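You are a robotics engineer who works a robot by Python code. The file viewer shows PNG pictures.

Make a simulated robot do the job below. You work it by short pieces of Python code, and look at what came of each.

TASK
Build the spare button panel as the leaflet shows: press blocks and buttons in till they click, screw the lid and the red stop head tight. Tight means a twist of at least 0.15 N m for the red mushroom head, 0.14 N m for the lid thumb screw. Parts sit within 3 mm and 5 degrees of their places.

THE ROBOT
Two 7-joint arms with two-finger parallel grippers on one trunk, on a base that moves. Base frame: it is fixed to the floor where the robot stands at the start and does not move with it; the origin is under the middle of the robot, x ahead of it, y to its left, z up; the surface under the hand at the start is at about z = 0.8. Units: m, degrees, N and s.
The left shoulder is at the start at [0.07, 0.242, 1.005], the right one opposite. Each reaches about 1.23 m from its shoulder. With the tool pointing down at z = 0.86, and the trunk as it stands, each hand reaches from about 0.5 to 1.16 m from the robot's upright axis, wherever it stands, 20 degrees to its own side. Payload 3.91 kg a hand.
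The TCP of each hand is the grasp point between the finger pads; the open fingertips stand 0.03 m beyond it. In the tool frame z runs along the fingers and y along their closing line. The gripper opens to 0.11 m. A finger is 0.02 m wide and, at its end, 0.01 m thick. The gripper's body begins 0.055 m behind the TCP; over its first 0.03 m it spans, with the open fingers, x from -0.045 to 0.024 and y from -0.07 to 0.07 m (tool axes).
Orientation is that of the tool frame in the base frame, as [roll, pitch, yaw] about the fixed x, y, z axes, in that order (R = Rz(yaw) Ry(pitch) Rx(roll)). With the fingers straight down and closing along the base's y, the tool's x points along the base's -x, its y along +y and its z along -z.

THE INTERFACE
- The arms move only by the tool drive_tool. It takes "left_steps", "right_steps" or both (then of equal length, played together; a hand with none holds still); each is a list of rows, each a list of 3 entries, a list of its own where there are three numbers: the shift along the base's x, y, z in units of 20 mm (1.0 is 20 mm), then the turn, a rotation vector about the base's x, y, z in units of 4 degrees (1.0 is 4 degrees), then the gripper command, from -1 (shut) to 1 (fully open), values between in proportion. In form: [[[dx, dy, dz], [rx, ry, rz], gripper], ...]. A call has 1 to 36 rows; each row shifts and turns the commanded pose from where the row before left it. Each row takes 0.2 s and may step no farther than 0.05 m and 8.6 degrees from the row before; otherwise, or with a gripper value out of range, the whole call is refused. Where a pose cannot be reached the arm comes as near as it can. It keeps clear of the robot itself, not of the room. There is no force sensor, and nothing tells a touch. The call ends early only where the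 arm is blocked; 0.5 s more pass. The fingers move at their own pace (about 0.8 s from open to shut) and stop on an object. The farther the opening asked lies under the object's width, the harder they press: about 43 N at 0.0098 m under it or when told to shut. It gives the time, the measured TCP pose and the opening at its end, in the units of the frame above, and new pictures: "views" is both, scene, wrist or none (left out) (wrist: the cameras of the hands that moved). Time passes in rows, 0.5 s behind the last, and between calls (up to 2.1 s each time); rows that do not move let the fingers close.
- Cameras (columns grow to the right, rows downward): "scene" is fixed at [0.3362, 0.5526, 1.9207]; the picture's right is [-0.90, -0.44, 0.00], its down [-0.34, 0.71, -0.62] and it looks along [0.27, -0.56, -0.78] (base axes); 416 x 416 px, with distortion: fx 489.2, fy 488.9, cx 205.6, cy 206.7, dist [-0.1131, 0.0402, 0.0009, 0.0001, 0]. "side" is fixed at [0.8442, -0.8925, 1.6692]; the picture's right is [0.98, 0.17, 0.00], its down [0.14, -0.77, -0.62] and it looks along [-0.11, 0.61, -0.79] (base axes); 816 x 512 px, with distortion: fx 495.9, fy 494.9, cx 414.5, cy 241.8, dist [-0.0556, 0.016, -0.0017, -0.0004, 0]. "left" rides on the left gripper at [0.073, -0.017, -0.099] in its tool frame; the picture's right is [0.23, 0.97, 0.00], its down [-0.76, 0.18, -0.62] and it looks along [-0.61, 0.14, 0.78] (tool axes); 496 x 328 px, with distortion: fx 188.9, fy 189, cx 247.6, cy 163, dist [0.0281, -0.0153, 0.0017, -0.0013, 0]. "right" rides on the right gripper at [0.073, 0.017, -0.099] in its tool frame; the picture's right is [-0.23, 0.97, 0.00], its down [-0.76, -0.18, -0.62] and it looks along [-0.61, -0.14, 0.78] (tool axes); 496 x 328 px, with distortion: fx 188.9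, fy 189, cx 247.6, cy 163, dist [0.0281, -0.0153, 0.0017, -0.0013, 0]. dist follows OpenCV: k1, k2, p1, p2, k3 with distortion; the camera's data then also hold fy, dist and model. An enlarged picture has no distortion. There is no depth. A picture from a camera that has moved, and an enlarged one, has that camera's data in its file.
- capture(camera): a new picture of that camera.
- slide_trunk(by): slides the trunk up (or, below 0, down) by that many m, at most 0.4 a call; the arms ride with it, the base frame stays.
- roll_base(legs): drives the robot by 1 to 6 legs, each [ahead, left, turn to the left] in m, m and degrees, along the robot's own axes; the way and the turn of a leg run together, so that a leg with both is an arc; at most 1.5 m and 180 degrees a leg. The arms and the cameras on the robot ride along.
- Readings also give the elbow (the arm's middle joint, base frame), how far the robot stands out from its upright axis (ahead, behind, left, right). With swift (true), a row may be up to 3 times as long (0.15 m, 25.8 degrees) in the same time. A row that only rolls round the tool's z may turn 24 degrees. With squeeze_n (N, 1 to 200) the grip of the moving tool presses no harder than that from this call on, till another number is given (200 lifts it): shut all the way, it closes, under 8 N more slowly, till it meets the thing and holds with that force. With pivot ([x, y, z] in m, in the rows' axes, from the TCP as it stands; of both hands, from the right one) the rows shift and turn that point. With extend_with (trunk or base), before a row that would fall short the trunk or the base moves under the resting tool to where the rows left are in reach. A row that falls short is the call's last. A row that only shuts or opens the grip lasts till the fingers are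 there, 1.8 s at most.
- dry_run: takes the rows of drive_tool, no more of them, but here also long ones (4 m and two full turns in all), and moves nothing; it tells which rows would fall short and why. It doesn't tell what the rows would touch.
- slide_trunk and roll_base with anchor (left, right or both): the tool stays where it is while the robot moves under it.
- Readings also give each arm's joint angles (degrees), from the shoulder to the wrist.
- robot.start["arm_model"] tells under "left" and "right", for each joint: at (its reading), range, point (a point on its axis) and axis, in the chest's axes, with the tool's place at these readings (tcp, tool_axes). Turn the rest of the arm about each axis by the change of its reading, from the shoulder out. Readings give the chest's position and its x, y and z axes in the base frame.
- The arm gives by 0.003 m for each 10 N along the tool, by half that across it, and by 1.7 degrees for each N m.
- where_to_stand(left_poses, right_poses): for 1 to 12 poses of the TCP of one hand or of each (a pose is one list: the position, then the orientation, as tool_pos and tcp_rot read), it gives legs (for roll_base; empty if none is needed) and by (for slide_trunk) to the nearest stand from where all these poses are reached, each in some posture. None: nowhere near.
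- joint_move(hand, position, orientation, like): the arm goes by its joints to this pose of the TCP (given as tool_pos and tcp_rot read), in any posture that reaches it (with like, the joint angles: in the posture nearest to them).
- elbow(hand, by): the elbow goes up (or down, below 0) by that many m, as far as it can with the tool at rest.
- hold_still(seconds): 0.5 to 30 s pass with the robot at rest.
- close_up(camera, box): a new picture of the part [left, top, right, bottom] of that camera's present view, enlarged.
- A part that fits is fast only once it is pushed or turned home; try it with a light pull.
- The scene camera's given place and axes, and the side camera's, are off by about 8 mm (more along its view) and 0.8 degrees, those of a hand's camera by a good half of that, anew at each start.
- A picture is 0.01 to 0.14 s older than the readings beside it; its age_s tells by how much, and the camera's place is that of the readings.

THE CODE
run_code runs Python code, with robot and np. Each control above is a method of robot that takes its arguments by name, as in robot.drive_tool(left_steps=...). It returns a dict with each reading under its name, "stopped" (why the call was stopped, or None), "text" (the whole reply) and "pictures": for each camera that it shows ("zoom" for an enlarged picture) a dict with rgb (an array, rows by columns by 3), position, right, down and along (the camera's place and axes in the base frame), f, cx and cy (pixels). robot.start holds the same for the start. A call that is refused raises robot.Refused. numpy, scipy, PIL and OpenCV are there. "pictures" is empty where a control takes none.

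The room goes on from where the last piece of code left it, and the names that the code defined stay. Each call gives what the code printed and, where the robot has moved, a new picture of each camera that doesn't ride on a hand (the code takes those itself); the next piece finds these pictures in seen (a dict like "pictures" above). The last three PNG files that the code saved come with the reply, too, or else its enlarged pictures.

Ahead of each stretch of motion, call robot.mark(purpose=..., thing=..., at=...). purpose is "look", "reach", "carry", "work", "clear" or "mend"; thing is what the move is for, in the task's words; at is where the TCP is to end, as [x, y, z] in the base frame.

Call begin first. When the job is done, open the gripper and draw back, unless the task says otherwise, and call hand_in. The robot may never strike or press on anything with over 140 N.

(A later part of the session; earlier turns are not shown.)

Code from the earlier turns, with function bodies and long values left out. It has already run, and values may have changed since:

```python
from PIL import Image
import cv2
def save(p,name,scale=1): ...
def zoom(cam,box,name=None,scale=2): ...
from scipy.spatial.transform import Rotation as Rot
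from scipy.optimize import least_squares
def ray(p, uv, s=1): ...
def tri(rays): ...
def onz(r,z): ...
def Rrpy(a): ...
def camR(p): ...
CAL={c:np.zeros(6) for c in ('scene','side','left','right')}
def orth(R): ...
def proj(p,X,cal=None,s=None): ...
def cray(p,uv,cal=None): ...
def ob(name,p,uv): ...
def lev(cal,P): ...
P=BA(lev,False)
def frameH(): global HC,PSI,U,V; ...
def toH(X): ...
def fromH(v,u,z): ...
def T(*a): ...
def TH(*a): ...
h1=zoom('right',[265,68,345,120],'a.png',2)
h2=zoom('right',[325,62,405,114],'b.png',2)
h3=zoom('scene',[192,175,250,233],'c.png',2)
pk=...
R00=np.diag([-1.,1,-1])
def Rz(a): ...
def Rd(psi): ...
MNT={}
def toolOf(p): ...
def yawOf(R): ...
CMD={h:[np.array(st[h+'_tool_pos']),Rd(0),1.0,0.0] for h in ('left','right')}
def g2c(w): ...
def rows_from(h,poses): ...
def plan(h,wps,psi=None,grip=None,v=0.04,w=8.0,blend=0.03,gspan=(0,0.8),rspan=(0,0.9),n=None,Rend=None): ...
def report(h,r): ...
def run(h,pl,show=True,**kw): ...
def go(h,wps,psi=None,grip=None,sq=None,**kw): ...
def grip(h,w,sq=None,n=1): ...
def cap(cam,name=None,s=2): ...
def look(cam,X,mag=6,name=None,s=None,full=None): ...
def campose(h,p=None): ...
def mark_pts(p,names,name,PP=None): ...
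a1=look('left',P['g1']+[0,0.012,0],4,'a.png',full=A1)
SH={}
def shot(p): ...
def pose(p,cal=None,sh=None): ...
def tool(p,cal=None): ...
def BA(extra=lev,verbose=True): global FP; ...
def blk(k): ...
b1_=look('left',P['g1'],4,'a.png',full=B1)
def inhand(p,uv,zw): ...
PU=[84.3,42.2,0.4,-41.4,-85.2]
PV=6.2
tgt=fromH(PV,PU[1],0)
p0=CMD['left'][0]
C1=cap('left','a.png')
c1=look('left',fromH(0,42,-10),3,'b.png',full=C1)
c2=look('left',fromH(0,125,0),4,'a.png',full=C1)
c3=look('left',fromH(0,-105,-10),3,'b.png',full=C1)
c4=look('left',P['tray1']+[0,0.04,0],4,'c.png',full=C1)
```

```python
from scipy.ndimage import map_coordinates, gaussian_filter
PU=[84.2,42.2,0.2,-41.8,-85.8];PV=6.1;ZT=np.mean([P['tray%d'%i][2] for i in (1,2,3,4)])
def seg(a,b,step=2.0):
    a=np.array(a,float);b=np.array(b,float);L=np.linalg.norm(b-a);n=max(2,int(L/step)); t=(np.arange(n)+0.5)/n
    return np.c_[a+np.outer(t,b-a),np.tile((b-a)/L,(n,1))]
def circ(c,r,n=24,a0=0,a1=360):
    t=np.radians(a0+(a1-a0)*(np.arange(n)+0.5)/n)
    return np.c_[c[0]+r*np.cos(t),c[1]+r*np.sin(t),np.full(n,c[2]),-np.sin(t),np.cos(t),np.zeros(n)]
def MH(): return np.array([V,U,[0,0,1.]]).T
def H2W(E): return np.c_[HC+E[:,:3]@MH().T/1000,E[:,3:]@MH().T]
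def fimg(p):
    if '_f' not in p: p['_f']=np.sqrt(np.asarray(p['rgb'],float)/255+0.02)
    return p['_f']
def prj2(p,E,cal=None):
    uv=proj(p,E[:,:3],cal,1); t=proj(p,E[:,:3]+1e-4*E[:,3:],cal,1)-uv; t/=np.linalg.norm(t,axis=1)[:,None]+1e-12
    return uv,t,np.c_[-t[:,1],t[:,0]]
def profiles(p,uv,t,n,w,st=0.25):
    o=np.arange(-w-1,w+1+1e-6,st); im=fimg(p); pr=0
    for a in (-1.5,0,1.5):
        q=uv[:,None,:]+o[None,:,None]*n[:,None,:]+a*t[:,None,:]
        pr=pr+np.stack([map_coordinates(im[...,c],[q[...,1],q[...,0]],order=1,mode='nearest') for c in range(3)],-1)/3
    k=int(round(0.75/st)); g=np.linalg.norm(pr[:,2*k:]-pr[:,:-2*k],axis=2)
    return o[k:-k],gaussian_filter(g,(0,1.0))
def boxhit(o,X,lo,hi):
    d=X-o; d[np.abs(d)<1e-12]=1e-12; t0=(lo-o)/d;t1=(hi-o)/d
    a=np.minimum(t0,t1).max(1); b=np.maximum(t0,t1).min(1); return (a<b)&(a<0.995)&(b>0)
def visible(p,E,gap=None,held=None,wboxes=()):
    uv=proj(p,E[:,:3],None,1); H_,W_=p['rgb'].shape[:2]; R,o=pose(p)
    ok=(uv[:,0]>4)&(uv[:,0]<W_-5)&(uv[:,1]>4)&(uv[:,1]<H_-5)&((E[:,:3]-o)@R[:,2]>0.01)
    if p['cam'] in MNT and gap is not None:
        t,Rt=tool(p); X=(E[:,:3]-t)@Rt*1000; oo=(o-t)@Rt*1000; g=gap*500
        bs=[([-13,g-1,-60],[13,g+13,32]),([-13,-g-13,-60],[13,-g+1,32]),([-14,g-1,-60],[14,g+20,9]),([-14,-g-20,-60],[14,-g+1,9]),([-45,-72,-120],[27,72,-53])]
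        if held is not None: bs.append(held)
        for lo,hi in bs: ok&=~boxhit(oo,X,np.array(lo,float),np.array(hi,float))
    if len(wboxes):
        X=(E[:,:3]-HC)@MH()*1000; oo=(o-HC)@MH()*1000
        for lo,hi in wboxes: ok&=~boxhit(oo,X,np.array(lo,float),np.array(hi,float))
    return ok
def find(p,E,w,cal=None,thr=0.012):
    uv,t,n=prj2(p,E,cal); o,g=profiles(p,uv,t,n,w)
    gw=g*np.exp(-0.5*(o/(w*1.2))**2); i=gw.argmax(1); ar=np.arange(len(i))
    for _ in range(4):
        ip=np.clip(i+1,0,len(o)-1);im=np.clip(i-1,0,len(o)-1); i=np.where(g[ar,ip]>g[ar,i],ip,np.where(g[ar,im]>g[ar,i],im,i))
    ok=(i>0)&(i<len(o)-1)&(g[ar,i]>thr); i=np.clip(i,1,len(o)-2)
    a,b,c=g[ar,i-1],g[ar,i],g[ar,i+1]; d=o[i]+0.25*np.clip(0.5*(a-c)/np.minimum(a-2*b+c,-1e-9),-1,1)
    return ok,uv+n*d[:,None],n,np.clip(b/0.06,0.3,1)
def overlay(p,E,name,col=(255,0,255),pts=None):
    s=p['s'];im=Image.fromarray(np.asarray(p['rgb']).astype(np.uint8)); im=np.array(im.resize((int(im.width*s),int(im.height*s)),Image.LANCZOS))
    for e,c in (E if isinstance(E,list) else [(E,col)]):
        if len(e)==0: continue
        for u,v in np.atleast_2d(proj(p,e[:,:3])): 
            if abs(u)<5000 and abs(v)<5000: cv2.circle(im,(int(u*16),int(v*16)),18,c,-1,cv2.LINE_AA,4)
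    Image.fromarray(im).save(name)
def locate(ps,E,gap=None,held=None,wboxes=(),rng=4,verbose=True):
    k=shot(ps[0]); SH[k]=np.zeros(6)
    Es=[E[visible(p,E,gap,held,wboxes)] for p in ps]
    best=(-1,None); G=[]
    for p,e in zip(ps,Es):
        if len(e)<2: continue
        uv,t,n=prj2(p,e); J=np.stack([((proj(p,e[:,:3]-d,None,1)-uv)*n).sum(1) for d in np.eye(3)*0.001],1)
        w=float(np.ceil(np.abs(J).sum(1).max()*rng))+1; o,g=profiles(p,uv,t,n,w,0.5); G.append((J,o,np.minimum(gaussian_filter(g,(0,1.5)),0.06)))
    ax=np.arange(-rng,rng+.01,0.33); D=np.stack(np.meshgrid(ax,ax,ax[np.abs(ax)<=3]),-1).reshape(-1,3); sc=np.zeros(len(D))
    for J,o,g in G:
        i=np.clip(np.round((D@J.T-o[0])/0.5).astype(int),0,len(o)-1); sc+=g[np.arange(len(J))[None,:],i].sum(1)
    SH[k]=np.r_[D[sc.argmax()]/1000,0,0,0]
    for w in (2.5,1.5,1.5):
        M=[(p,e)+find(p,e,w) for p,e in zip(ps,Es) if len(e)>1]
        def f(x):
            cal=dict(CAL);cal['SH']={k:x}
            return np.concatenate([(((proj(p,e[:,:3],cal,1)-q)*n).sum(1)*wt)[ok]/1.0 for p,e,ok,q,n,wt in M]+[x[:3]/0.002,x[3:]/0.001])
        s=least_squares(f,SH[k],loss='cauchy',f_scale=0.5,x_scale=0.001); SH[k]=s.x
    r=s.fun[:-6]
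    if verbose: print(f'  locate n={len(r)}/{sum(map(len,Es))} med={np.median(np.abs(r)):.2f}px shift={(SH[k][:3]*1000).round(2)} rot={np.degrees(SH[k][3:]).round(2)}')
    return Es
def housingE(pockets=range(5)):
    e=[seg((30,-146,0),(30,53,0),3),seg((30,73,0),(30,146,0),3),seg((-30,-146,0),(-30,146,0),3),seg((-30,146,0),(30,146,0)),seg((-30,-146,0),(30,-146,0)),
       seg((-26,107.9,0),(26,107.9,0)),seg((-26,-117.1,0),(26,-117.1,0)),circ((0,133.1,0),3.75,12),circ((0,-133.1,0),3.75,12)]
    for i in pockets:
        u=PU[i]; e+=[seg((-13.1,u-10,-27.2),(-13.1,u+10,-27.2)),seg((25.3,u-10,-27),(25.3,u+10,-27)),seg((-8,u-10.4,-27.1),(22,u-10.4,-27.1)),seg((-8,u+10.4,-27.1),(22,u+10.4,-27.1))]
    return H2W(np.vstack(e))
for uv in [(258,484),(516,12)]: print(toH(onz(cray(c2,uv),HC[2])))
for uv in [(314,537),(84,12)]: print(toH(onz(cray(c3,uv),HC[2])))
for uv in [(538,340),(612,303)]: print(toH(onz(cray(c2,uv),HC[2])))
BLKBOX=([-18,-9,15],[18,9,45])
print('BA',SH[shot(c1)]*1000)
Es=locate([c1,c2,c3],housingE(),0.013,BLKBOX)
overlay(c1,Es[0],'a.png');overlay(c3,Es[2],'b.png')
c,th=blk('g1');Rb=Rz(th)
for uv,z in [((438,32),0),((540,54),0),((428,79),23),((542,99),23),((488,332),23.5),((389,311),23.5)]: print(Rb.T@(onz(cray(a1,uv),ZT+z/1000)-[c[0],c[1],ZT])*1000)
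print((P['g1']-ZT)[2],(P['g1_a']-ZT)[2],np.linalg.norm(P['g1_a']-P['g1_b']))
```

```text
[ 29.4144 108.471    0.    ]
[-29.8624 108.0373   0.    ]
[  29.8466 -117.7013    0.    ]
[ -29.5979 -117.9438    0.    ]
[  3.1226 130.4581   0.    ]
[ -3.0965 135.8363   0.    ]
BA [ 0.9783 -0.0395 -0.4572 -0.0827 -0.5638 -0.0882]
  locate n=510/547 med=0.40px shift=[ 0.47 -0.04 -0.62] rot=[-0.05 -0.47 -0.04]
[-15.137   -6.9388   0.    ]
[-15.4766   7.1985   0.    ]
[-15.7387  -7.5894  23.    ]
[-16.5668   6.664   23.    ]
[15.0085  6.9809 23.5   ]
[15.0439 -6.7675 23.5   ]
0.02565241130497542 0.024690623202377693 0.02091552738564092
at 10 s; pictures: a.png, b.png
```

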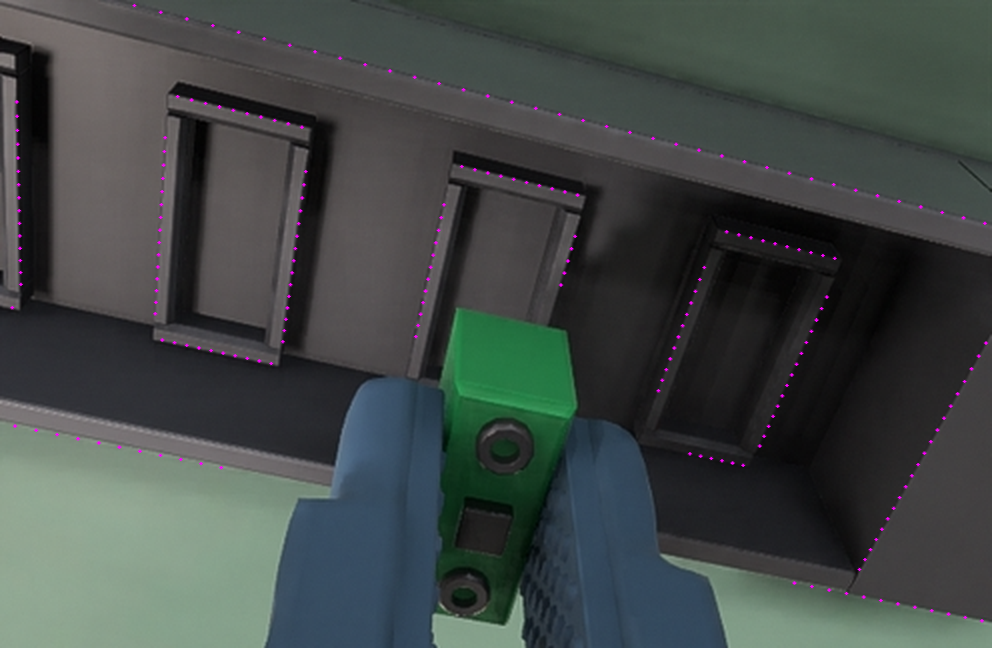

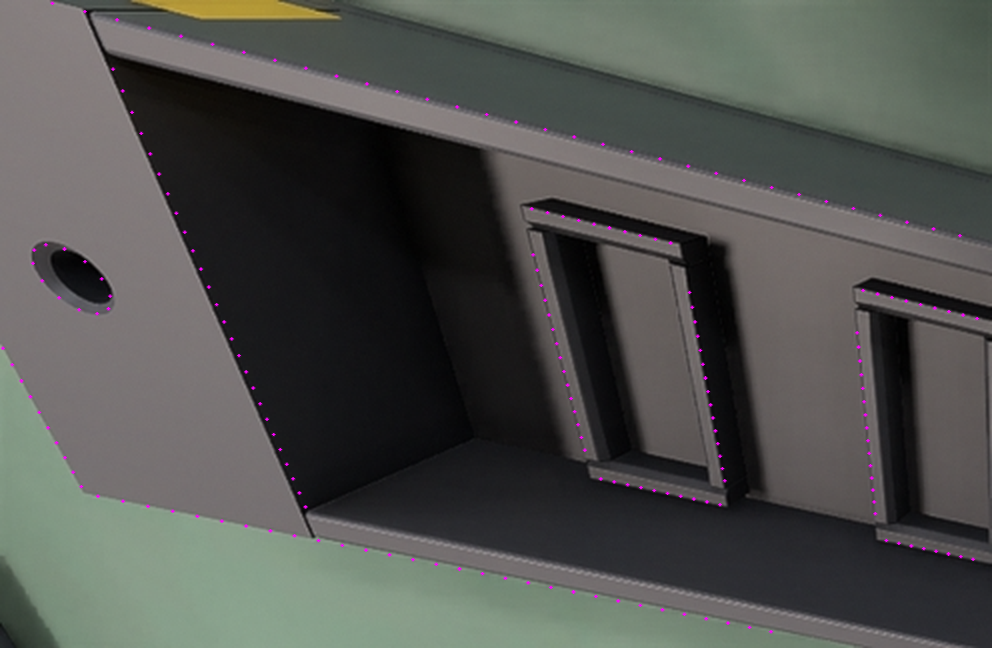

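```python
def housingE(pockets=range(5)):
    e=[seg((29.5,-146,0),(29.5,53,0),3),seg((29.5,73,0),(29.5,146,0),3),seg((-29.8,-146,0),(-29.8,146,0),3),seg((-30,146,0),(30,146,0)),seg((-30,-146,0),(30,-146,0)),
       seg((-26,108.2,0),(26,108.2,0)),seg((-26,-117.8,0),(26,-117.8,0)),circ((0,133.1,0),4.05,12),circ((0,-133.1,0),4.05,12)]
    for i in pockets:
        u=PU[i]; e+=[seg((-13.15,u-10,-27.3),(-13.15,u+10,-27.3)),seg((25.35,u-10,-26.9),(25.35,u+10,-26.9)),seg((-8,u-10.4,-27.1),(22,u-10.4,-27.1)),seg((-8,u+10.4,-27.1),(22,u+10.4,-27.1))]
    return H2W(np.vstack(e))
import inspect
def locate(ps,E,gap=None,held=None,wboxes=(),rng=4,verbose=True):
    k=shot(ps[0]); SH[k]=np.zeros(6)
    Es=[E[visible(p,E,gap,held,wboxes)] for p in ps]; G=[]
    for p,e in zip(ps,Es):
        if len(e)<2: continue
        uv,t,n=prj2(p,e); J=np.stack([((proj(p,e[:,:3]-d,None,1)-uv)*n).sum(1) for d in np.eye(3)*0.001],1)
        w=float(np.ceil(np.abs(J).sum(1).max()*rng))+1; o,g=profiles(p,uv,t,n,w,0.5); G.append((J,o,np.minimum(gaussian_filter(g,(0,1.5)),0.06)))
    ax=np.arange(-rng,rng+.01,0.33); D=np.stack(np.meshgrid(ax,ax,ax[np.abs(ax)<=3.4]),-1).reshape(-1,3); sc=np.zeros(len(D))
    for J,o,g in G:
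        i=np.clip(np.round((D@J.T-o[0])/0.5).astype(int),0,len(o)-1); sc+=g[np.arange(len(J))[None,:],i].sum(1)
    SH[k]=np.r_[D[sc.argmax()]/1000,0,0,0]; N=sum(map(len,Es))
    for w in (2.5,1.5,1.5):
        M=[(p,e)+find(p,e,w) for p,e in zip(ps,Es) if len(e)>1]
        def f(x):
            cal=dict(CAL);cal['SH']={k:x}
            r=np.concatenate([(((proj(p,e[:,:3],cal,1)-q)*n).sum(1)*wt)[ok] for p,e,ok,q,n,wt in M])
            f.r=r; r=np.sign(r)*np.sqrt(np.log1p((r/0.6)**2))*0.6*min(1,np.sqrt(40/N))
            return np.concatenate([r,x[:3]/0.003,x[3:]/0.0012])
        s=least_squares(f,SH[k],x_scale=0.001); SH[k]=s.x
    f(s.x)
    if verbose: print(f'  locate n={len(f.r)}/{N} med={np.median(np.abs(f.r)):.2f}px shift={(SH[k][:3]*1000).round(2)} rot={np.degrees(SH[k][3:]).round(2)}')
    return Es
Es=locate([c1,c2,c3],housingE(),0.013,BLKBOX)
Es=locate([c1],housingE(),0.013,BLKBOX)
Es=locate([C1],housingE(),0.013,BLKBOX)
Es=locate([c1,c2,c3],housingE(),0.013,BLKBOX)
# held block: frame x along tool -x, z up, origin bottom centre
def part2tool(x): return Rot.from_rotvec(x[3:]).as_matrix()@R00, x[:3]
def pnp(p,pts,x0,sig):
    t,R=tool(p)
    def f(x):
        Rp,tp=part2tool(x)
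        return np.concatenate([((proj(p,t+(np.array([a for a,_ in pts])/1000@Rp.T+tp)@R.T)-np.array([b for _,b in pts]))/1.5).ravel(),(x-x0)/sig])
    s=least_squares(f,x0,x_scale=0.001); print((s.x[:3]*1000).round(2),np.degrees(s.x[3:]).round(2),(s.fun[:-6]*1.5).round(1)); return s.x
sig=np.array([.003,.001,.003,.01,.01,.01])
xb=pnp(b1_,[((-15.3,-7,0),(464,28)),((-15.3,7,0),(611,61)),((-10.46,0,24.65),(528,211)),((10.46,0,24.7),(474,409)),((0,0,25.65),(500,329)),((15,6.9,23.5),(530,451))],np.array([0,0,.043,0,0,0]),sig)
xb=pnp(c1,[((-15.3,-7,0),(457,308)),((-15.3,7,0),(567,332)),((-10.46,0,24.65),(505,446)),((10.46,0,24.7),(464,592)),((0,0,25.65),(484,532)),((15,6.9,23.5),(505,624))],np.array([0,0,.043,0,0,0]),sig)
t,R=tool(c1); print(toH(t+R@xb[:3]), yawOf(R)-PSI)
```

```text
locate n=529/547 med=0.33px shift=[ 1.01 -0.02 -0.6 ] rot=[-0.   -0.01 -0.02]
  locate n=216/216 med=0.21px shift=[ 1.02 -0.01 -0.52] rot=[ 0.01 -0.01 -0.01]
  locate n=414/481 med=0.18px shift=[ 1.08  0.22 -0.35] rot=[ 0.01 -0.   -0.02]
  locate n=529/547 med=0.33px shift=[ 1.01 -0.02 -0.6 ] rot=[-0.   -0.01 -0.02]
[-0.88  0.13 43.53] [-0.31 -0.54  0.44] [ 1.9 -0.9 -2.6 -1.   0.3  4.7 -1.3  0.7 -0.8 -5.6  2.5  1.9]
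[-0.84  0.08 43.88] [-0.22 -0.21  0.57] [ 1.5 -1.  -2.2 -0.3 -0.   2.7 -0.9  0.8 -1.  -3.2  2.6  0.9]
[ 8.0821 41.8536 10.579 ] 0.3487430825115396
at 10 s; pictures: none, as the robot has not moved
```

```python
def dH(dv,du,dz): return (dv*V+du*U+np.array([0,0,dz]))/1000
xb=np.array([-0.0007,0,0.0437,0,0,0])
def where(p,x=None):
    t,R=tool(p); a=toH(t+R@(xb if x is None else x)[:3]); tl=Rot.from_matrix(R@Rd(yawOf(R)).T).as_rotvec(degrees=True)
    print(f'  part at H {a.round(2)} yaw {yawOf(R)-PSI:.2f} tilt {tl[:2].round(2)}  tool-cmd {((t-CMD[p["cam"]][0])@MH()*1000).round(2)}'); return a
a=where(c1)
p0=CMD['left'][0]; p1=p0+dH(PV-a[0],PU[1]-a[1],-25-a[2])
go('left',[[p1[0],p1[1],p0[2]-0.012],p1],PSI-0.25,v=0.015)
C2=cap('left');c5=look('left',fromH(0,42,-20),3,full=C2)
Es=locate([c5],housingE(),0.013,BLKBOX); a=where(c5)
overlay(c5,Es[0],'a.png')
```

```text
part at H [ 7.94 41.78 10.76] yaw 0.35 tilt [-0.13  0.24]  tool-cmd [-0.48 -0.64  1.26]
left t=11.0 pos=[ 0.6827 -0.2508  0.8589] d(mm)=[ 0.6 -0.5  1.7] drot=[-0.1   0.02  0.14] gap=0.0129 stop=None
  locate n=142/142 med=0.22px shift=[ 1.07 -0.91 -0.06] rot=[ 0.01  0.01 -0.01]
  part at H [  6.3   42.42 -24.92] yaw -0.16 tilt [0.03 0.06]  tool-cmd [-0.39 -0.56  1.34]
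at 11 s; pictures: scene, side, a.png
```

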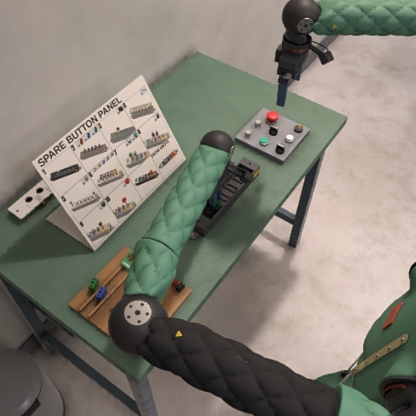

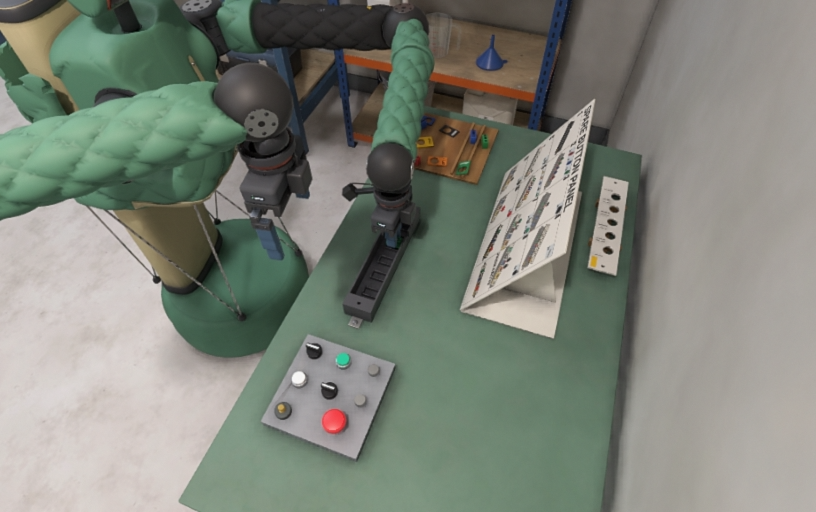

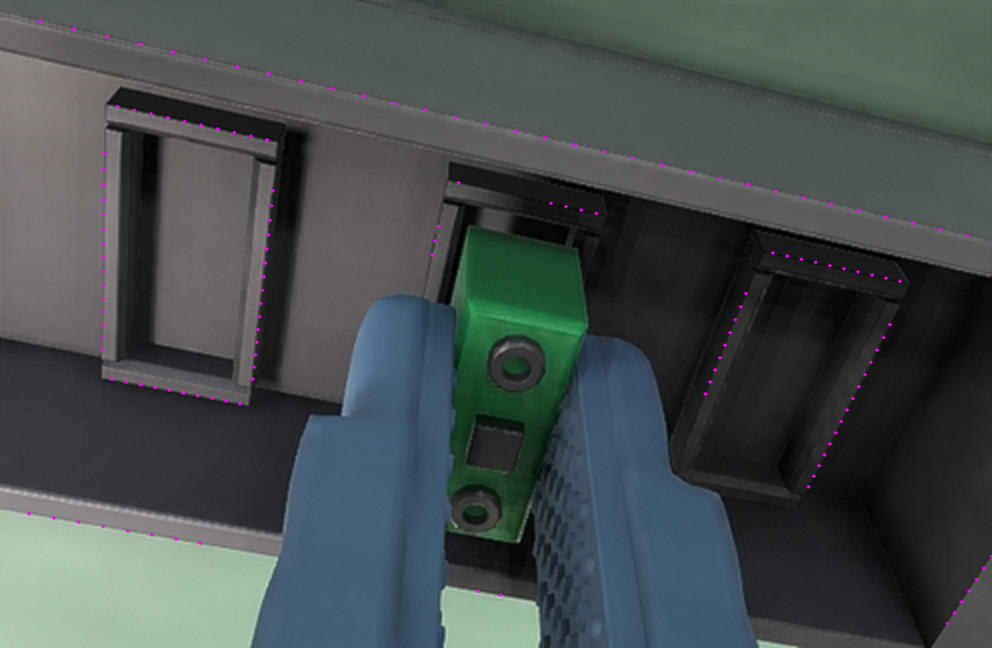

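```python
def onv(r,v):
    o,d=r; return o+d*((HC+V*v/1000-o)@V)/(d@V)
print(toH(onv(cray(c5,(121,88)),-13.15)),toH(onv(cray(c5,(285,125)),-13.15)),toH(onv(cray(c5,(0,335)),26.7)))
robot.mark(purpose='work',thing='green contact block',at=[float(a) for a in CMD['left'][0]+[0,0,-0.008]])
def chk(h,X,E,gap,held,name=None,mag=3,x=None,wboxes=()):
    F=cap(h);p=look(h,X,mag,full=F); Es=locate([p],E,gap,held,wboxes); a=where(p,x)
    if name: overlay(p,Es[0],name)
    return p,a
go('left',[CMD['left'][0]+dH(-0.1,-0.2,-11)],v=0.004)
c6,a=chk('left',fromH(0,42,-20),housingE(),0.013,BLKBOX,'a.png')
```

```text
[-13.15    -9.8965 -33.4663] [-13.15    10.5488 -33.4673] [ 26.7    -26.6885 -34.7695]
left t=12.0 pos=[ 0.6835 -0.2495  0.8486] d(mm)=[1.6 1.  2.4] drot=[-0.02 -0.1   0.04] gap=0.0129 stop=None
  locate n=133/133 med=0.32px shift=[-0.54  0.63 -1.23] rot=[ 0.01  0.02 -0.02]
  part at H [  6.67  42.43 -35.19] yaw -0.12 tilt [-0.03 -0.09]  tool-cmd [-0.04 -0.33  2.07]
at 12 s; pictures: scene, side, a.png
```

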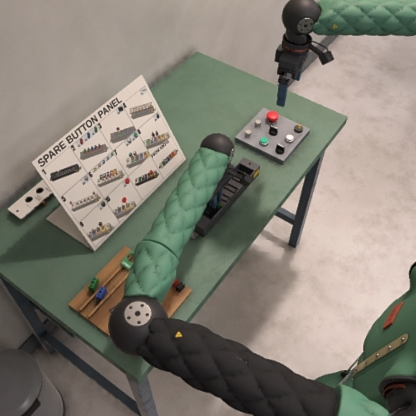

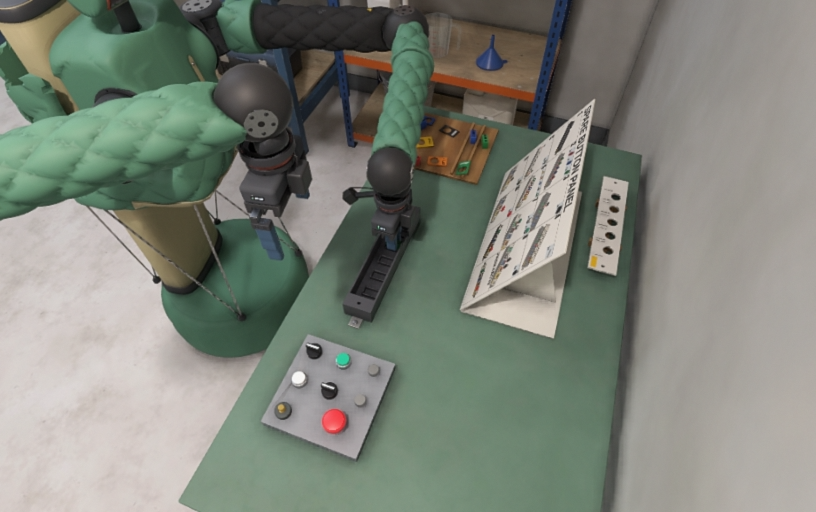

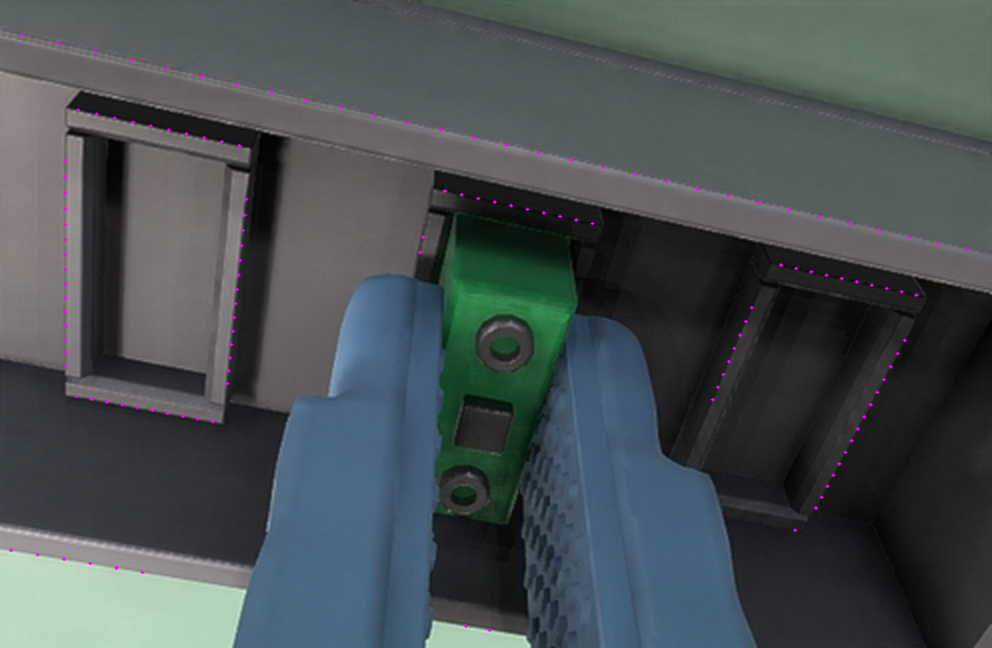

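```python
go('left',[CMD['left'][0]+dH(0,0,-6)],v=0.004)
c7,a=chk('left',fromH(0,42,-20),housingE(),0.013,BLKBOX,'a.png')
def slip(p,q,pts3=((0,0,19),),r=0.010):
    # picture shift of the held part between two pictures of the same hand camera, in tool mm at the given depth
    out=[]
    for X in pts3:
        X=np.array(X)/1000; ims=[]
        for a in (p,q):
            t,R=tool(a); g=np.arange(-80,81)/80*r; gx,gy=np.meshgrid(g*1.5,g[50:-50]); W=t+np.c_[gx.ravel()+X[0],gy.ravel()+X[1],np.full(gx.size,X[2])]@R.T
            uv=proj(a,W,None,1); im=map_coordinates(fimg(a).mean(2),[uv[:,1],uv[:,0]],order=1).reshape(gx.shape); ims.append((im-gaussian_filter(im,8)).astype(np.float32))
        m=cv2.matchTemplate(ims[1],ims[0][8:-8,25:-25],cv2.TM_CCOEFF_NORMED); j=np.unravel_index(m.argmax(),m.shape)
        out.append(((j[1]-25)*r*1.5/80*1000,(j[0]-8)*r/80*1000,float(m.max())))
    return np.round(out,2)
print(slip(c5,c6),slip(c5,c7))
```

```text
left t=12.8 pos=[ 0.6835 -0.2495  0.8486] d(mm)=[1.6 1.  8.4] drot=[-0.04 -0.2   0.04] gap=0.0129 stop=None
  locate n=134/134 med=0.36px shift=[-0.48  0.7  -1.34] rot=[ 0.02  0.02 -0.02]
  part at H [  6.73  42.43 -35.29] yaw -0.11 tilt [-0.06 -0.17]  tool-cmd [-0.05 -0.31  7.97]
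[[0.   0.   0.94]] [[0.   0.   0.93]]
at 13 s; pictures: scene, side, a.png
```

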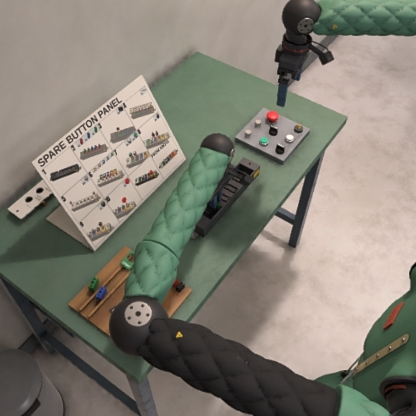

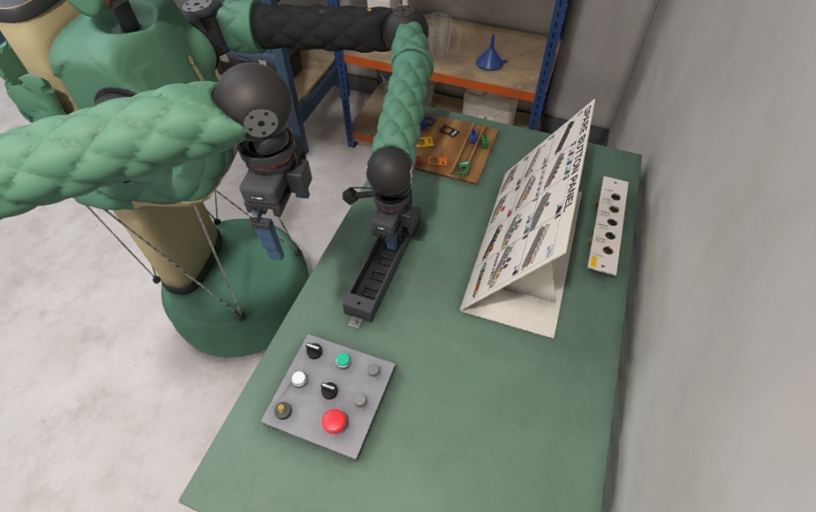

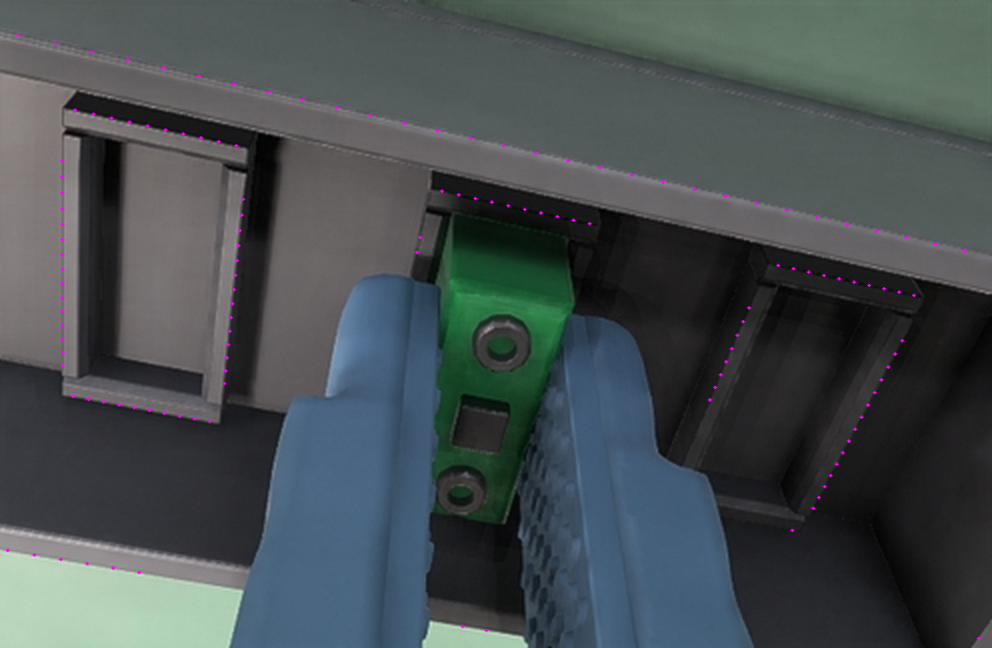

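```python
go('left',[CMD['left'][0]+dH(0,0,8.5)],v=0.005)
c8,a=chk('left',fromH(0,42,-20),housingE(),0.013,BLKBOX)
print(slip(c5,c8))
```

```text
left t=13.6 pos=[ 0.6835 -0.2495  0.8486] d(mm)=[ 1.6  1.  -0.1] drot=[-0.02 -0.1   0.04] gap=0.0129 stop=None
  locate n=134/135 med=0.23px shift=[-0.43  0.65 -1.37] rot=[ 0.01  0.02 -0.02]
  part at H [  6.74  42.47 -35.35] yaw -0.11 tilt [-0.03 -0.08]  tool-cmd [ 0.04 -0.29 -0.59]
[[0.   0.   0.91]]
at 14 s; pictures: scene, side, 072_zoom.png
```

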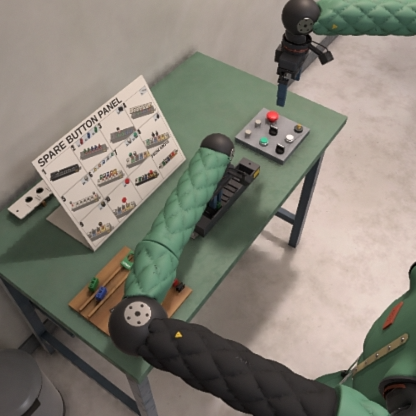

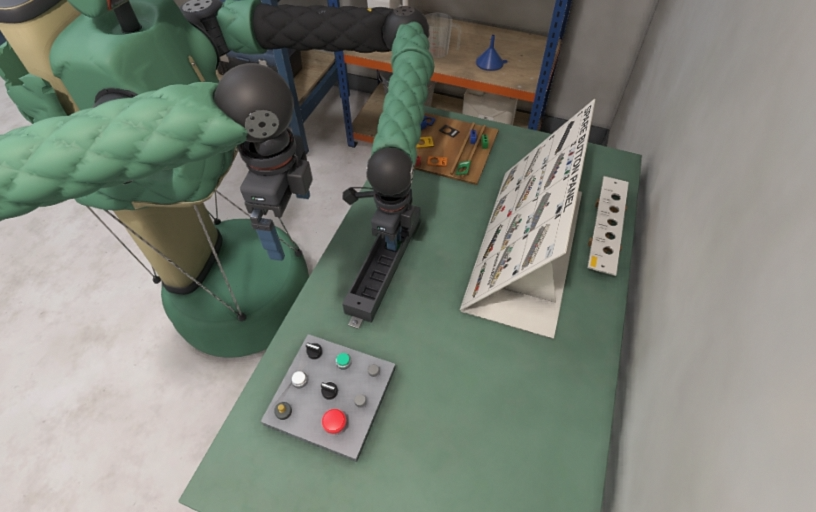

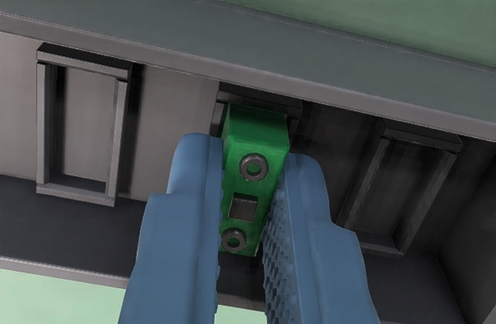

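```python
go('left',[CMD['left'][0]+dH(0,0,4)],v=0.003,sq=3)
c9,a=chk('left',fromH(0,42,-20),housingE(),0.013,BLKBOX,'a.png')
print(slip(c5,c9))
```

```text
left t=14.5 pos=[ 0.6831 -0.249   0.8543] d(mm)=[1.2 1.5 1.6] drot=[ 0.08 -0.12  0.04] gap=0.0135 stop=None
  locate n=144/144 med=0.25px shift=[-0.72 -0.57 -0.74] rot=[ 0.01  0.01 -0.01]
  part at H [  5.42  43.09 -29.32] yaw -0.17 tilt [ 0.03 -0.08]  tool-cmd [-1.28  0.3   1.44]
[[0.   0.   0.93]]
at 14 s; pictures: scene, side, a.png
```

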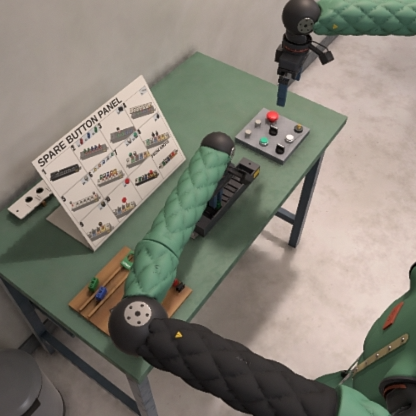

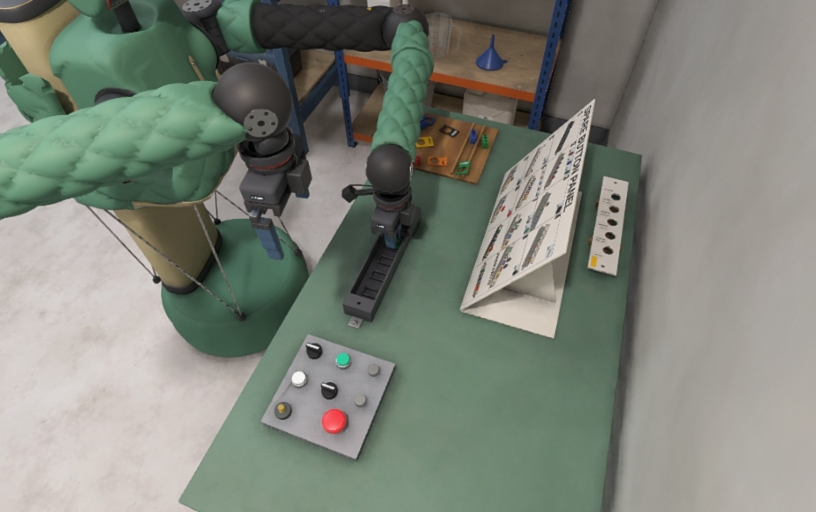

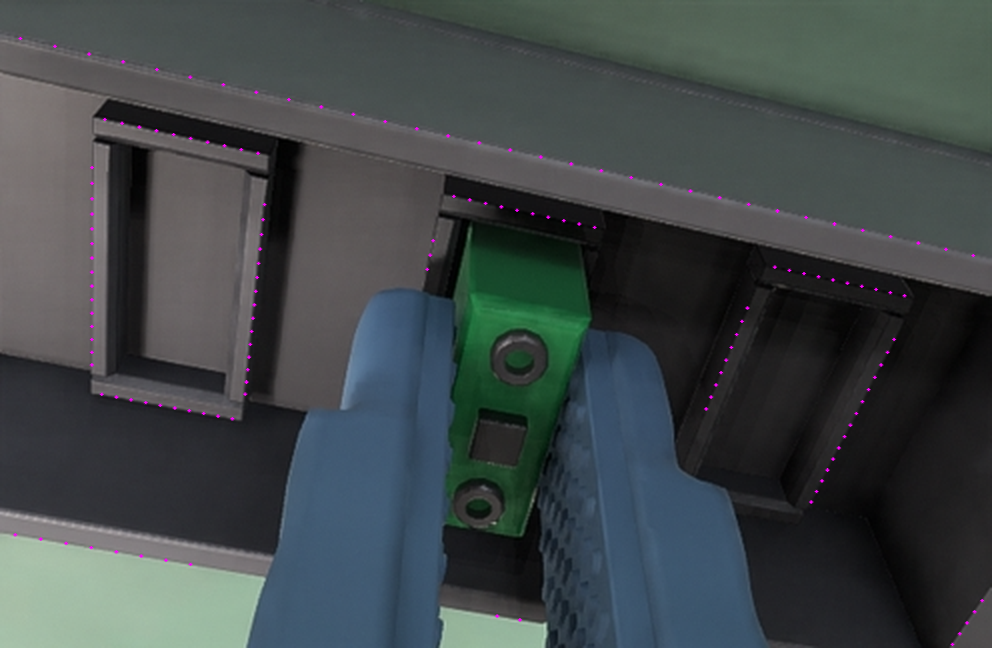

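```python
robot.mark(purpose='mend',thing='green contact block',at=[float(a) for a in CMD['left'][0]+[0,0,-0.006]])
go('left',[CMD['left'][0]+dH(0.3,-0.5,7)],v=0.006,sq=200)
def ck(name=None,i=1): return chk('left',fromH(0,PU[i],-20),housingE(),0.013,BLKBOX,name)
p,a=ck()
go('left',[CMD['left'][0]+dH(0,0,-1.5)],v=0.006); p,a=ck()
go('left',[CMD['left'][0]+dH(6.3-a[0],42.3-a[1],-31.5-a[2])],v=0.004); p,a=ck()
for dz in (-1.5,-1.5,-1.5):
    go('left',[CMD['left'][0]+dH(0,0,dz)],n=1); p,a=ck('a.png')
print(slip(c5,p))
```

```text
left t=15.3 pos=[ 0.6826 -0.2511  0.8624] d(mm)=[ 0.5 -0.1  2.7] drot=[ 0.1  -0.02  0.04] gap=0.0128 stop=None
  locate n=151/151 med=0.29px shift=[-0.72 -0.37 -1.98] rot=[ 0.01  0.01 -0.01]
  part at H [  5.77  42.23 -22.62] yaw -0.12 tilt [0.16 0.04]  tool-cmd [-1.12 -0.15  1.15]
left t=15.8 pos=[ 0.6829 -0.2507  0.8593] d(mm)=[0.8 0.3 1.1] drot=[ 0.1  -0.02  0.04] gap=0.0128 stop=None
  locate n=147/147 med=0.33px shift=[ 0.44 -0.22 -0.11] rot=[ 0.01  0.02 -0.  ]
  part at H [  6.71  42.54 -24.09] yaw -0.17 tilt [ 0.07 -0.  ]  tool-cmd [-0.23  0.22  1.18]
left t=16.8 pos=[ 0.6813 -0.252   0.8523] d(mm)=[-0.4 -0.8  1.5] drot=[ 0.1  -0.02  0.04] gap=0.0128 stop=None
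  locate n=137/138 med=0.29px shift=[-0.08  0.17 -0.77] rot=[ 0.02  0.01 -0.03]
  part at H [  6.27  42.28 -31.57] yaw -0.01 tilt [0.07 0.01]  tool-cmd [-0.25  0.21  1.1 ]
left t=17.3 pos=[ 0.6829 -0.2509  0.8502] d(mm)=[1.2 0.3 0.9] drot=[ 0.08 -0.12  0.14] gap=0.0128 stop=None
  locate n=138/138 med=0.32px shift=[-1.14 -0.12 -0.24] rot=[ 0.01  0.01 -0.02]
  part at H [  6.16  42.03 -33.24] yaw -0.04 tilt [0.15 0.01]  tool-cmd [-0.35 -0.1   0.93]
left t=18.0 pos=[ 0.6812 -0.2515  0.85  ] d(mm)=[-0.5 -0.3  2.2] drot=[ 0.06 -0.21  0.14] gap=0.0128 stop=None
  locate n=120/120 med=0.31px shift=[ 1.12  0.26 -0.33] rot=[ 0.01  0.02 -0.01]
  part at H [  6.13  41.97 -34.13] yaw -0.14 tilt [ 0.03 -0.06]  tool-cmd [-0.45 -0.09  1.55]
left t=18.3 pos=[ 0.6812 -0.2515  0.8499] d(mm)=[-0.5 -0.3  3.6] drot=[ 0.16 -0.23  0.24] gap=0.0128 stop=None
  locate n=120/120 med=0.29px shift=[ 1.19  0.34 -0.31] rot=[ 0.01  0.02 -0.01]
  part at H [  6.15  41.98 -34.23] yaw -0.14 tilt [ 0.05 -0.04]  tool-cmd [-0.41 -0.08  2.95]
[[0.   0.   0.93]]
at 18 s; pictures: scene, side, a.png
```

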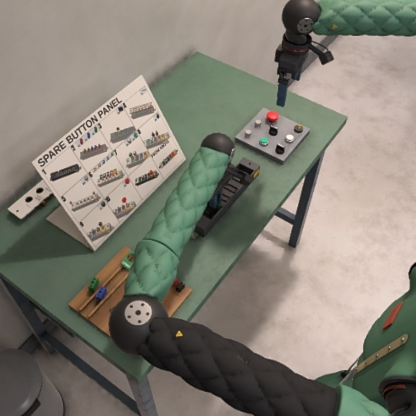

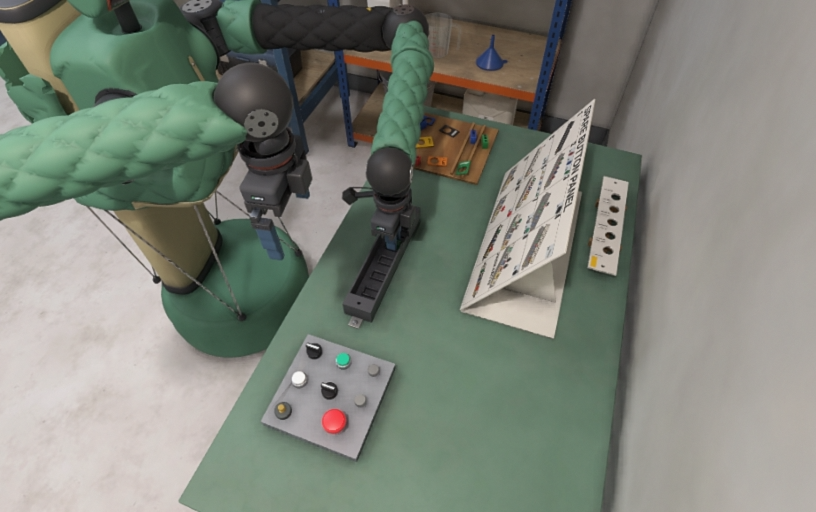

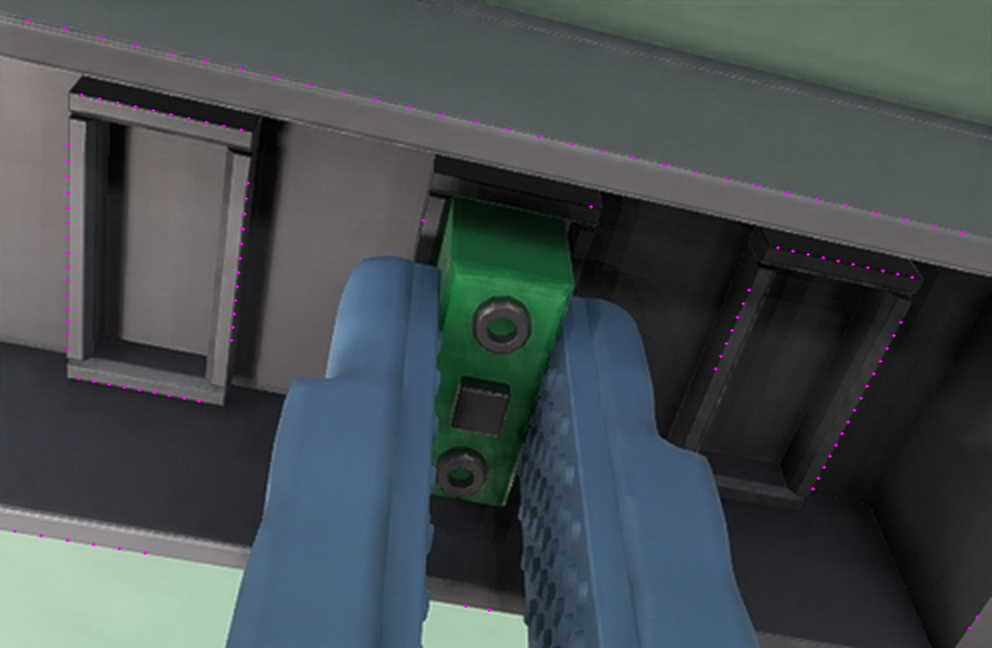

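```python
robot.mark(purpose='work',thing='green contact block',at=[float(a) for a in CMD['left'][0]])
go('left',[CMD['left'][0]+dH(0,0,-5.5)],n=2); p,a=ck()
t,R=tool(p); defl=(t-CMD['left'][0])[2]*1000-1.1
go('left',[CMD['left'][0]+dH(0,0,defl+1.2)],n=3); p,a=ck('a.png'); print(slip(c5,p))
```

```text
left t=19.0 pos=[ 0.6828 -0.2497  0.8481] d(mm)=[1.1 1.5 7.3] drot=[ 0.14 -0.33  0.24] gap=0.0128 stop=None
  locate n=136/136 med=0.23px shift=[-0.34 -1.05 -1.87] rot=[ 0.    0.01 -0.  ]
  part at H [  6.6   42.4  -35.17] yaw -0.14 tilt [ 0.13 -0.07]  tool-cmd [0.03 0.27 7.5 ]
left t=19.9 pos=[ 0.6828 -0.2498  0.8481] d(mm)=[ 1.1  1.4 -0.3] drot=[ 0.16 -0.23  0.24] gap=0.0128 stop=None
  locate n=136/136 med=0.22px shift=[-0.27 -1.03 -1.82] rot=[ 0.    0.01 -0.  ]
  part at H [  6.59  42.41 -35.15] yaw -0.13 tilt [ 0.2  -0.04]  tool-cmd [ 0.05  0.23 -0.08]
[[0.   0.   0.94]]
at 20 s; pictures: scene, side, a.png
```

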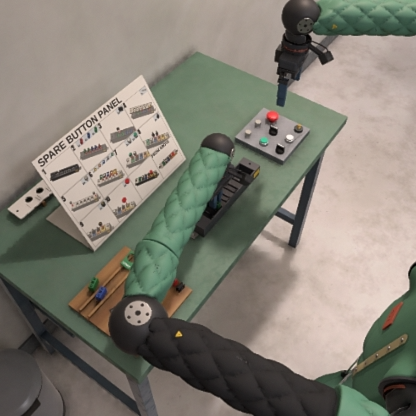

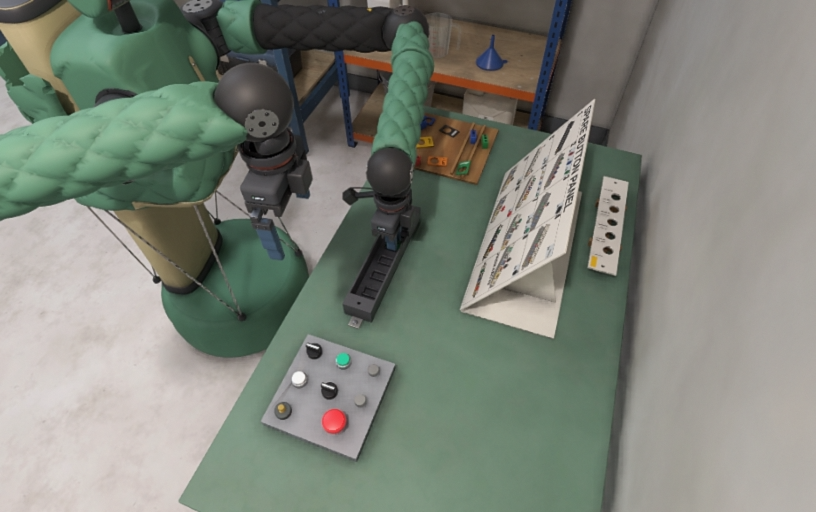

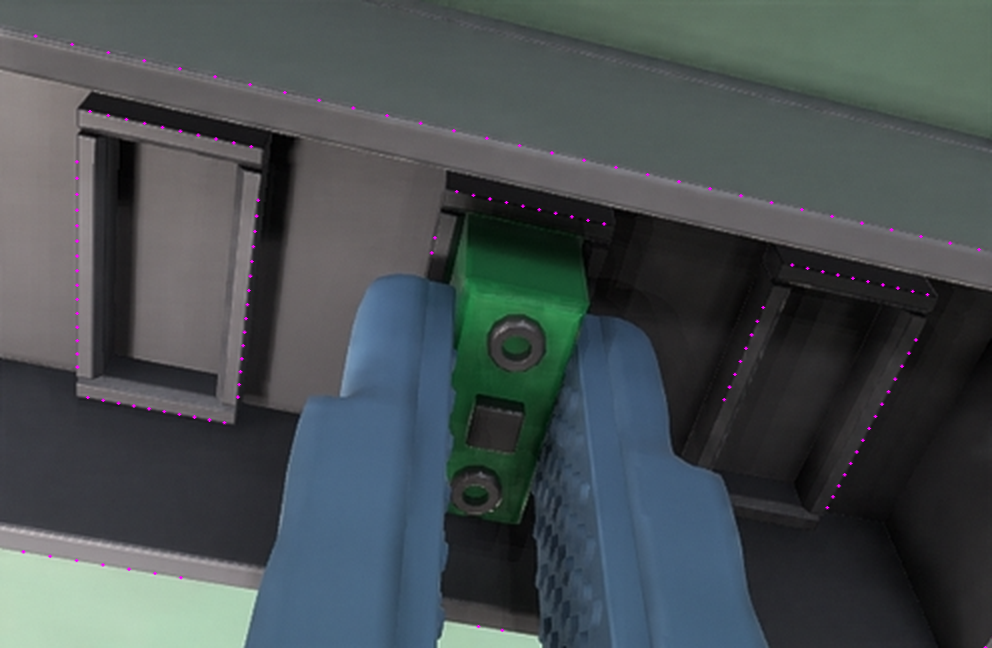

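```python
def xf(E,R,t): return np.c_[E[:,:3]/1000@R.T+t,E[:,3:]@R.T]
def fitE(ps,Em,posefn,x0,sig,vis=None,grid=None,ws=(3,2,1.5),verbose=True):
    """fit model Em (mm) with world pose posefn(x)->(R,t) to the edges in pictures ps"""
    x=np.array(x0,float); x0=x.copy(); sig=np.array(sig,float)
    W=lambda x,e: xf(e,*posefn(x))
    Ems=[Em[vis(p,W(x,Em))] if vis else Em[visible(p,W(x,Em))] for p in ps] if not isinstance(Em,list) else [e[visible(p,W(x,e))] for p,e in zip(ps,Em)]
    if grid:
        D=np.stack(np.meshgrid(*[np.linspace(-g,g,n) for _,g,n in grid]),-1).reshape(-1,len(grid)); sc=np.zeros(len(D))
        for p,e in zip(ps,Ems):
            if len(e)<2: continue
            uv,t,n=prj2(p,W(x,e)); J=[]
            for j,g,_ in grid:
                y=x.copy();y[j]+=g*0.1; J.append(((proj(p,W(y,e)[:,:3],None,1)-uv)*n).sum(1)/(g*0.1))
            J=np.array(J).T; off=D@J.T; o,g=profiles(p,uv,t,n,float(np.ceil(np.abs(off).max()))+1,0.5); g=np.minimum(gaussian_filter(g,(0,2)),0.06)
            sc+=g[np.arange(len(J))[None,:],np.clip(np.round((off-o[0])/0.5).astype(int),0,len(o)-1)].sum(1)
        for (j,_,_),d in zip(grid,D[sc.argmax()]): x[j]+=d
    N=sum(map(len,Ems))
    for w in ws:
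        M=[(p,e)+find(p,W(x,e),w) for p,e in zip(ps,Ems) if len(e)>1]
        def f(y):
            r=np.concatenate([(((proj(p,W(y,e)[:,:3],None,1)-q)*n).sum(1)*wt)[ok] for p,e,ok,q,n,wt in M]); f.r=r
            return np.concatenate([np.sign(r)*np.sqrt(np.log1p((r/0.7)**2))*0.7*min(1,np.sqrt(40/N)),(y-x0)/sig])
        x=least_squares(f,x,x_scale=0.001).x
    f(x)
    if verbose: print(f'  fit n={len(f.r)}/{N} med={np.median(np.abs(f.r)):.2f}px x={(x[:3]*1000).round(2)} {np.degrees(x[3:]).round(2)}')
    return x,[W(x,e) for e in Ems]
def heldfn(p):
    t,R=tool(p)
    def fn(x):
        Rp,tp=part2tool(x); return R@Rp,t+R@tp
    return fn
BLKE=np.vstack([circ((-10.5,0,24.2),3.0,20),circ((10.5,0,24.2),3.0,20),seg((-15.4,-6,0.3),(-15.4,6,0.3),0.8),seg((15.3,-5,23.6),(15.3,6,23.6),1),seg((-15.3,6.8,2),(-15.3,6.8,21),2),seg((-15.4,-6.9,1),(-15.4,-6.9,8),1)])
def blkfit(p,x0=(0,0,.0437,0,0,0),name=None):
    x,Ew=fitE([p],BLKE,heldfn(p),x0,[.003,.0005,.002,.003,.01,.005],grid=[(0,.003,25),(2,.002,9)])
    if name: overlay(p,Ew[0],name)
    return x
for p in (b1_,c1,c5): x=blkfit(p,name='b.png')
c,th=blk('b1');print(c,th)
robot.mark(purpose='clear',thing='green contact block',at=[float(a) for a in CMD['left'][0]+[0,0,0.05]])
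grip('left',0.022)
GZ=ZT+0.0437-0.0025
robot.mark(purpose='reach',thing='blue contact block',at=[float(c[0]),float(c[1]),float(GZ)])
p0=CMD['left'][0]
go('left',[[p0[0],p0[1],0.915],[c[0],c[1],0.915],[c[0],c[1],GZ]],th,0.03,gspan=(0.3,0.6),rspan=(0.2,0.8),blend=[0.025,0.03])
grip('left',0)
F=cap('left');p=look('left',c,4,full=F);campose('left',F);x=blkfit(p,name='a.png')
```

```text
fit n=58/82 med=0.26px x=[-0.5  -0.12 43.04] [ 0.01  0.05 -0.04]
  fit n=68/82 med=0.49px x=[-0.25 -0.02 42.67] [ 0.01  0.04 -0.04]
  fit n=72/82 med=0.53px x=[-0.28  0.24 43.03] [ 0.    0.22 -0.04]
[0.6726 0.1615 0.8322] 52.32437997931587
left t=20.7 pos=[ 0.6821 -0.2506  0.8505] d(mm)=[0.4 0.6 2.1] drot=[ 0.28 -0.15  0.24] gap=0.0218 stop=None
left t=24.7 pos=[0.6736 0.162  0.8505] d(mm)=[1.  0.5 1.9] drot=[-0.   -0.   -0.12] gap=0.0297 stop=None
left t=25.4 pos=[0.6745 0.1614 0.8502] d(mm)=[ 1.9 -0.1  1.6] drot=[ 0.06  0.08 -0.12] gap=0.0127 stop=None
  cam-derived [0.672  0.1617 0.852 ] d(mm)=[-0.63  0.23  3.42] drot=[-0.03  0.1  -0.14]
  fit n=55/82 med=0.22px x=[-0.45 -0.19 44.07] [-0.01  0.2  -0.03]
at 25 s; pictures: scene, side, b.png, a.png
```

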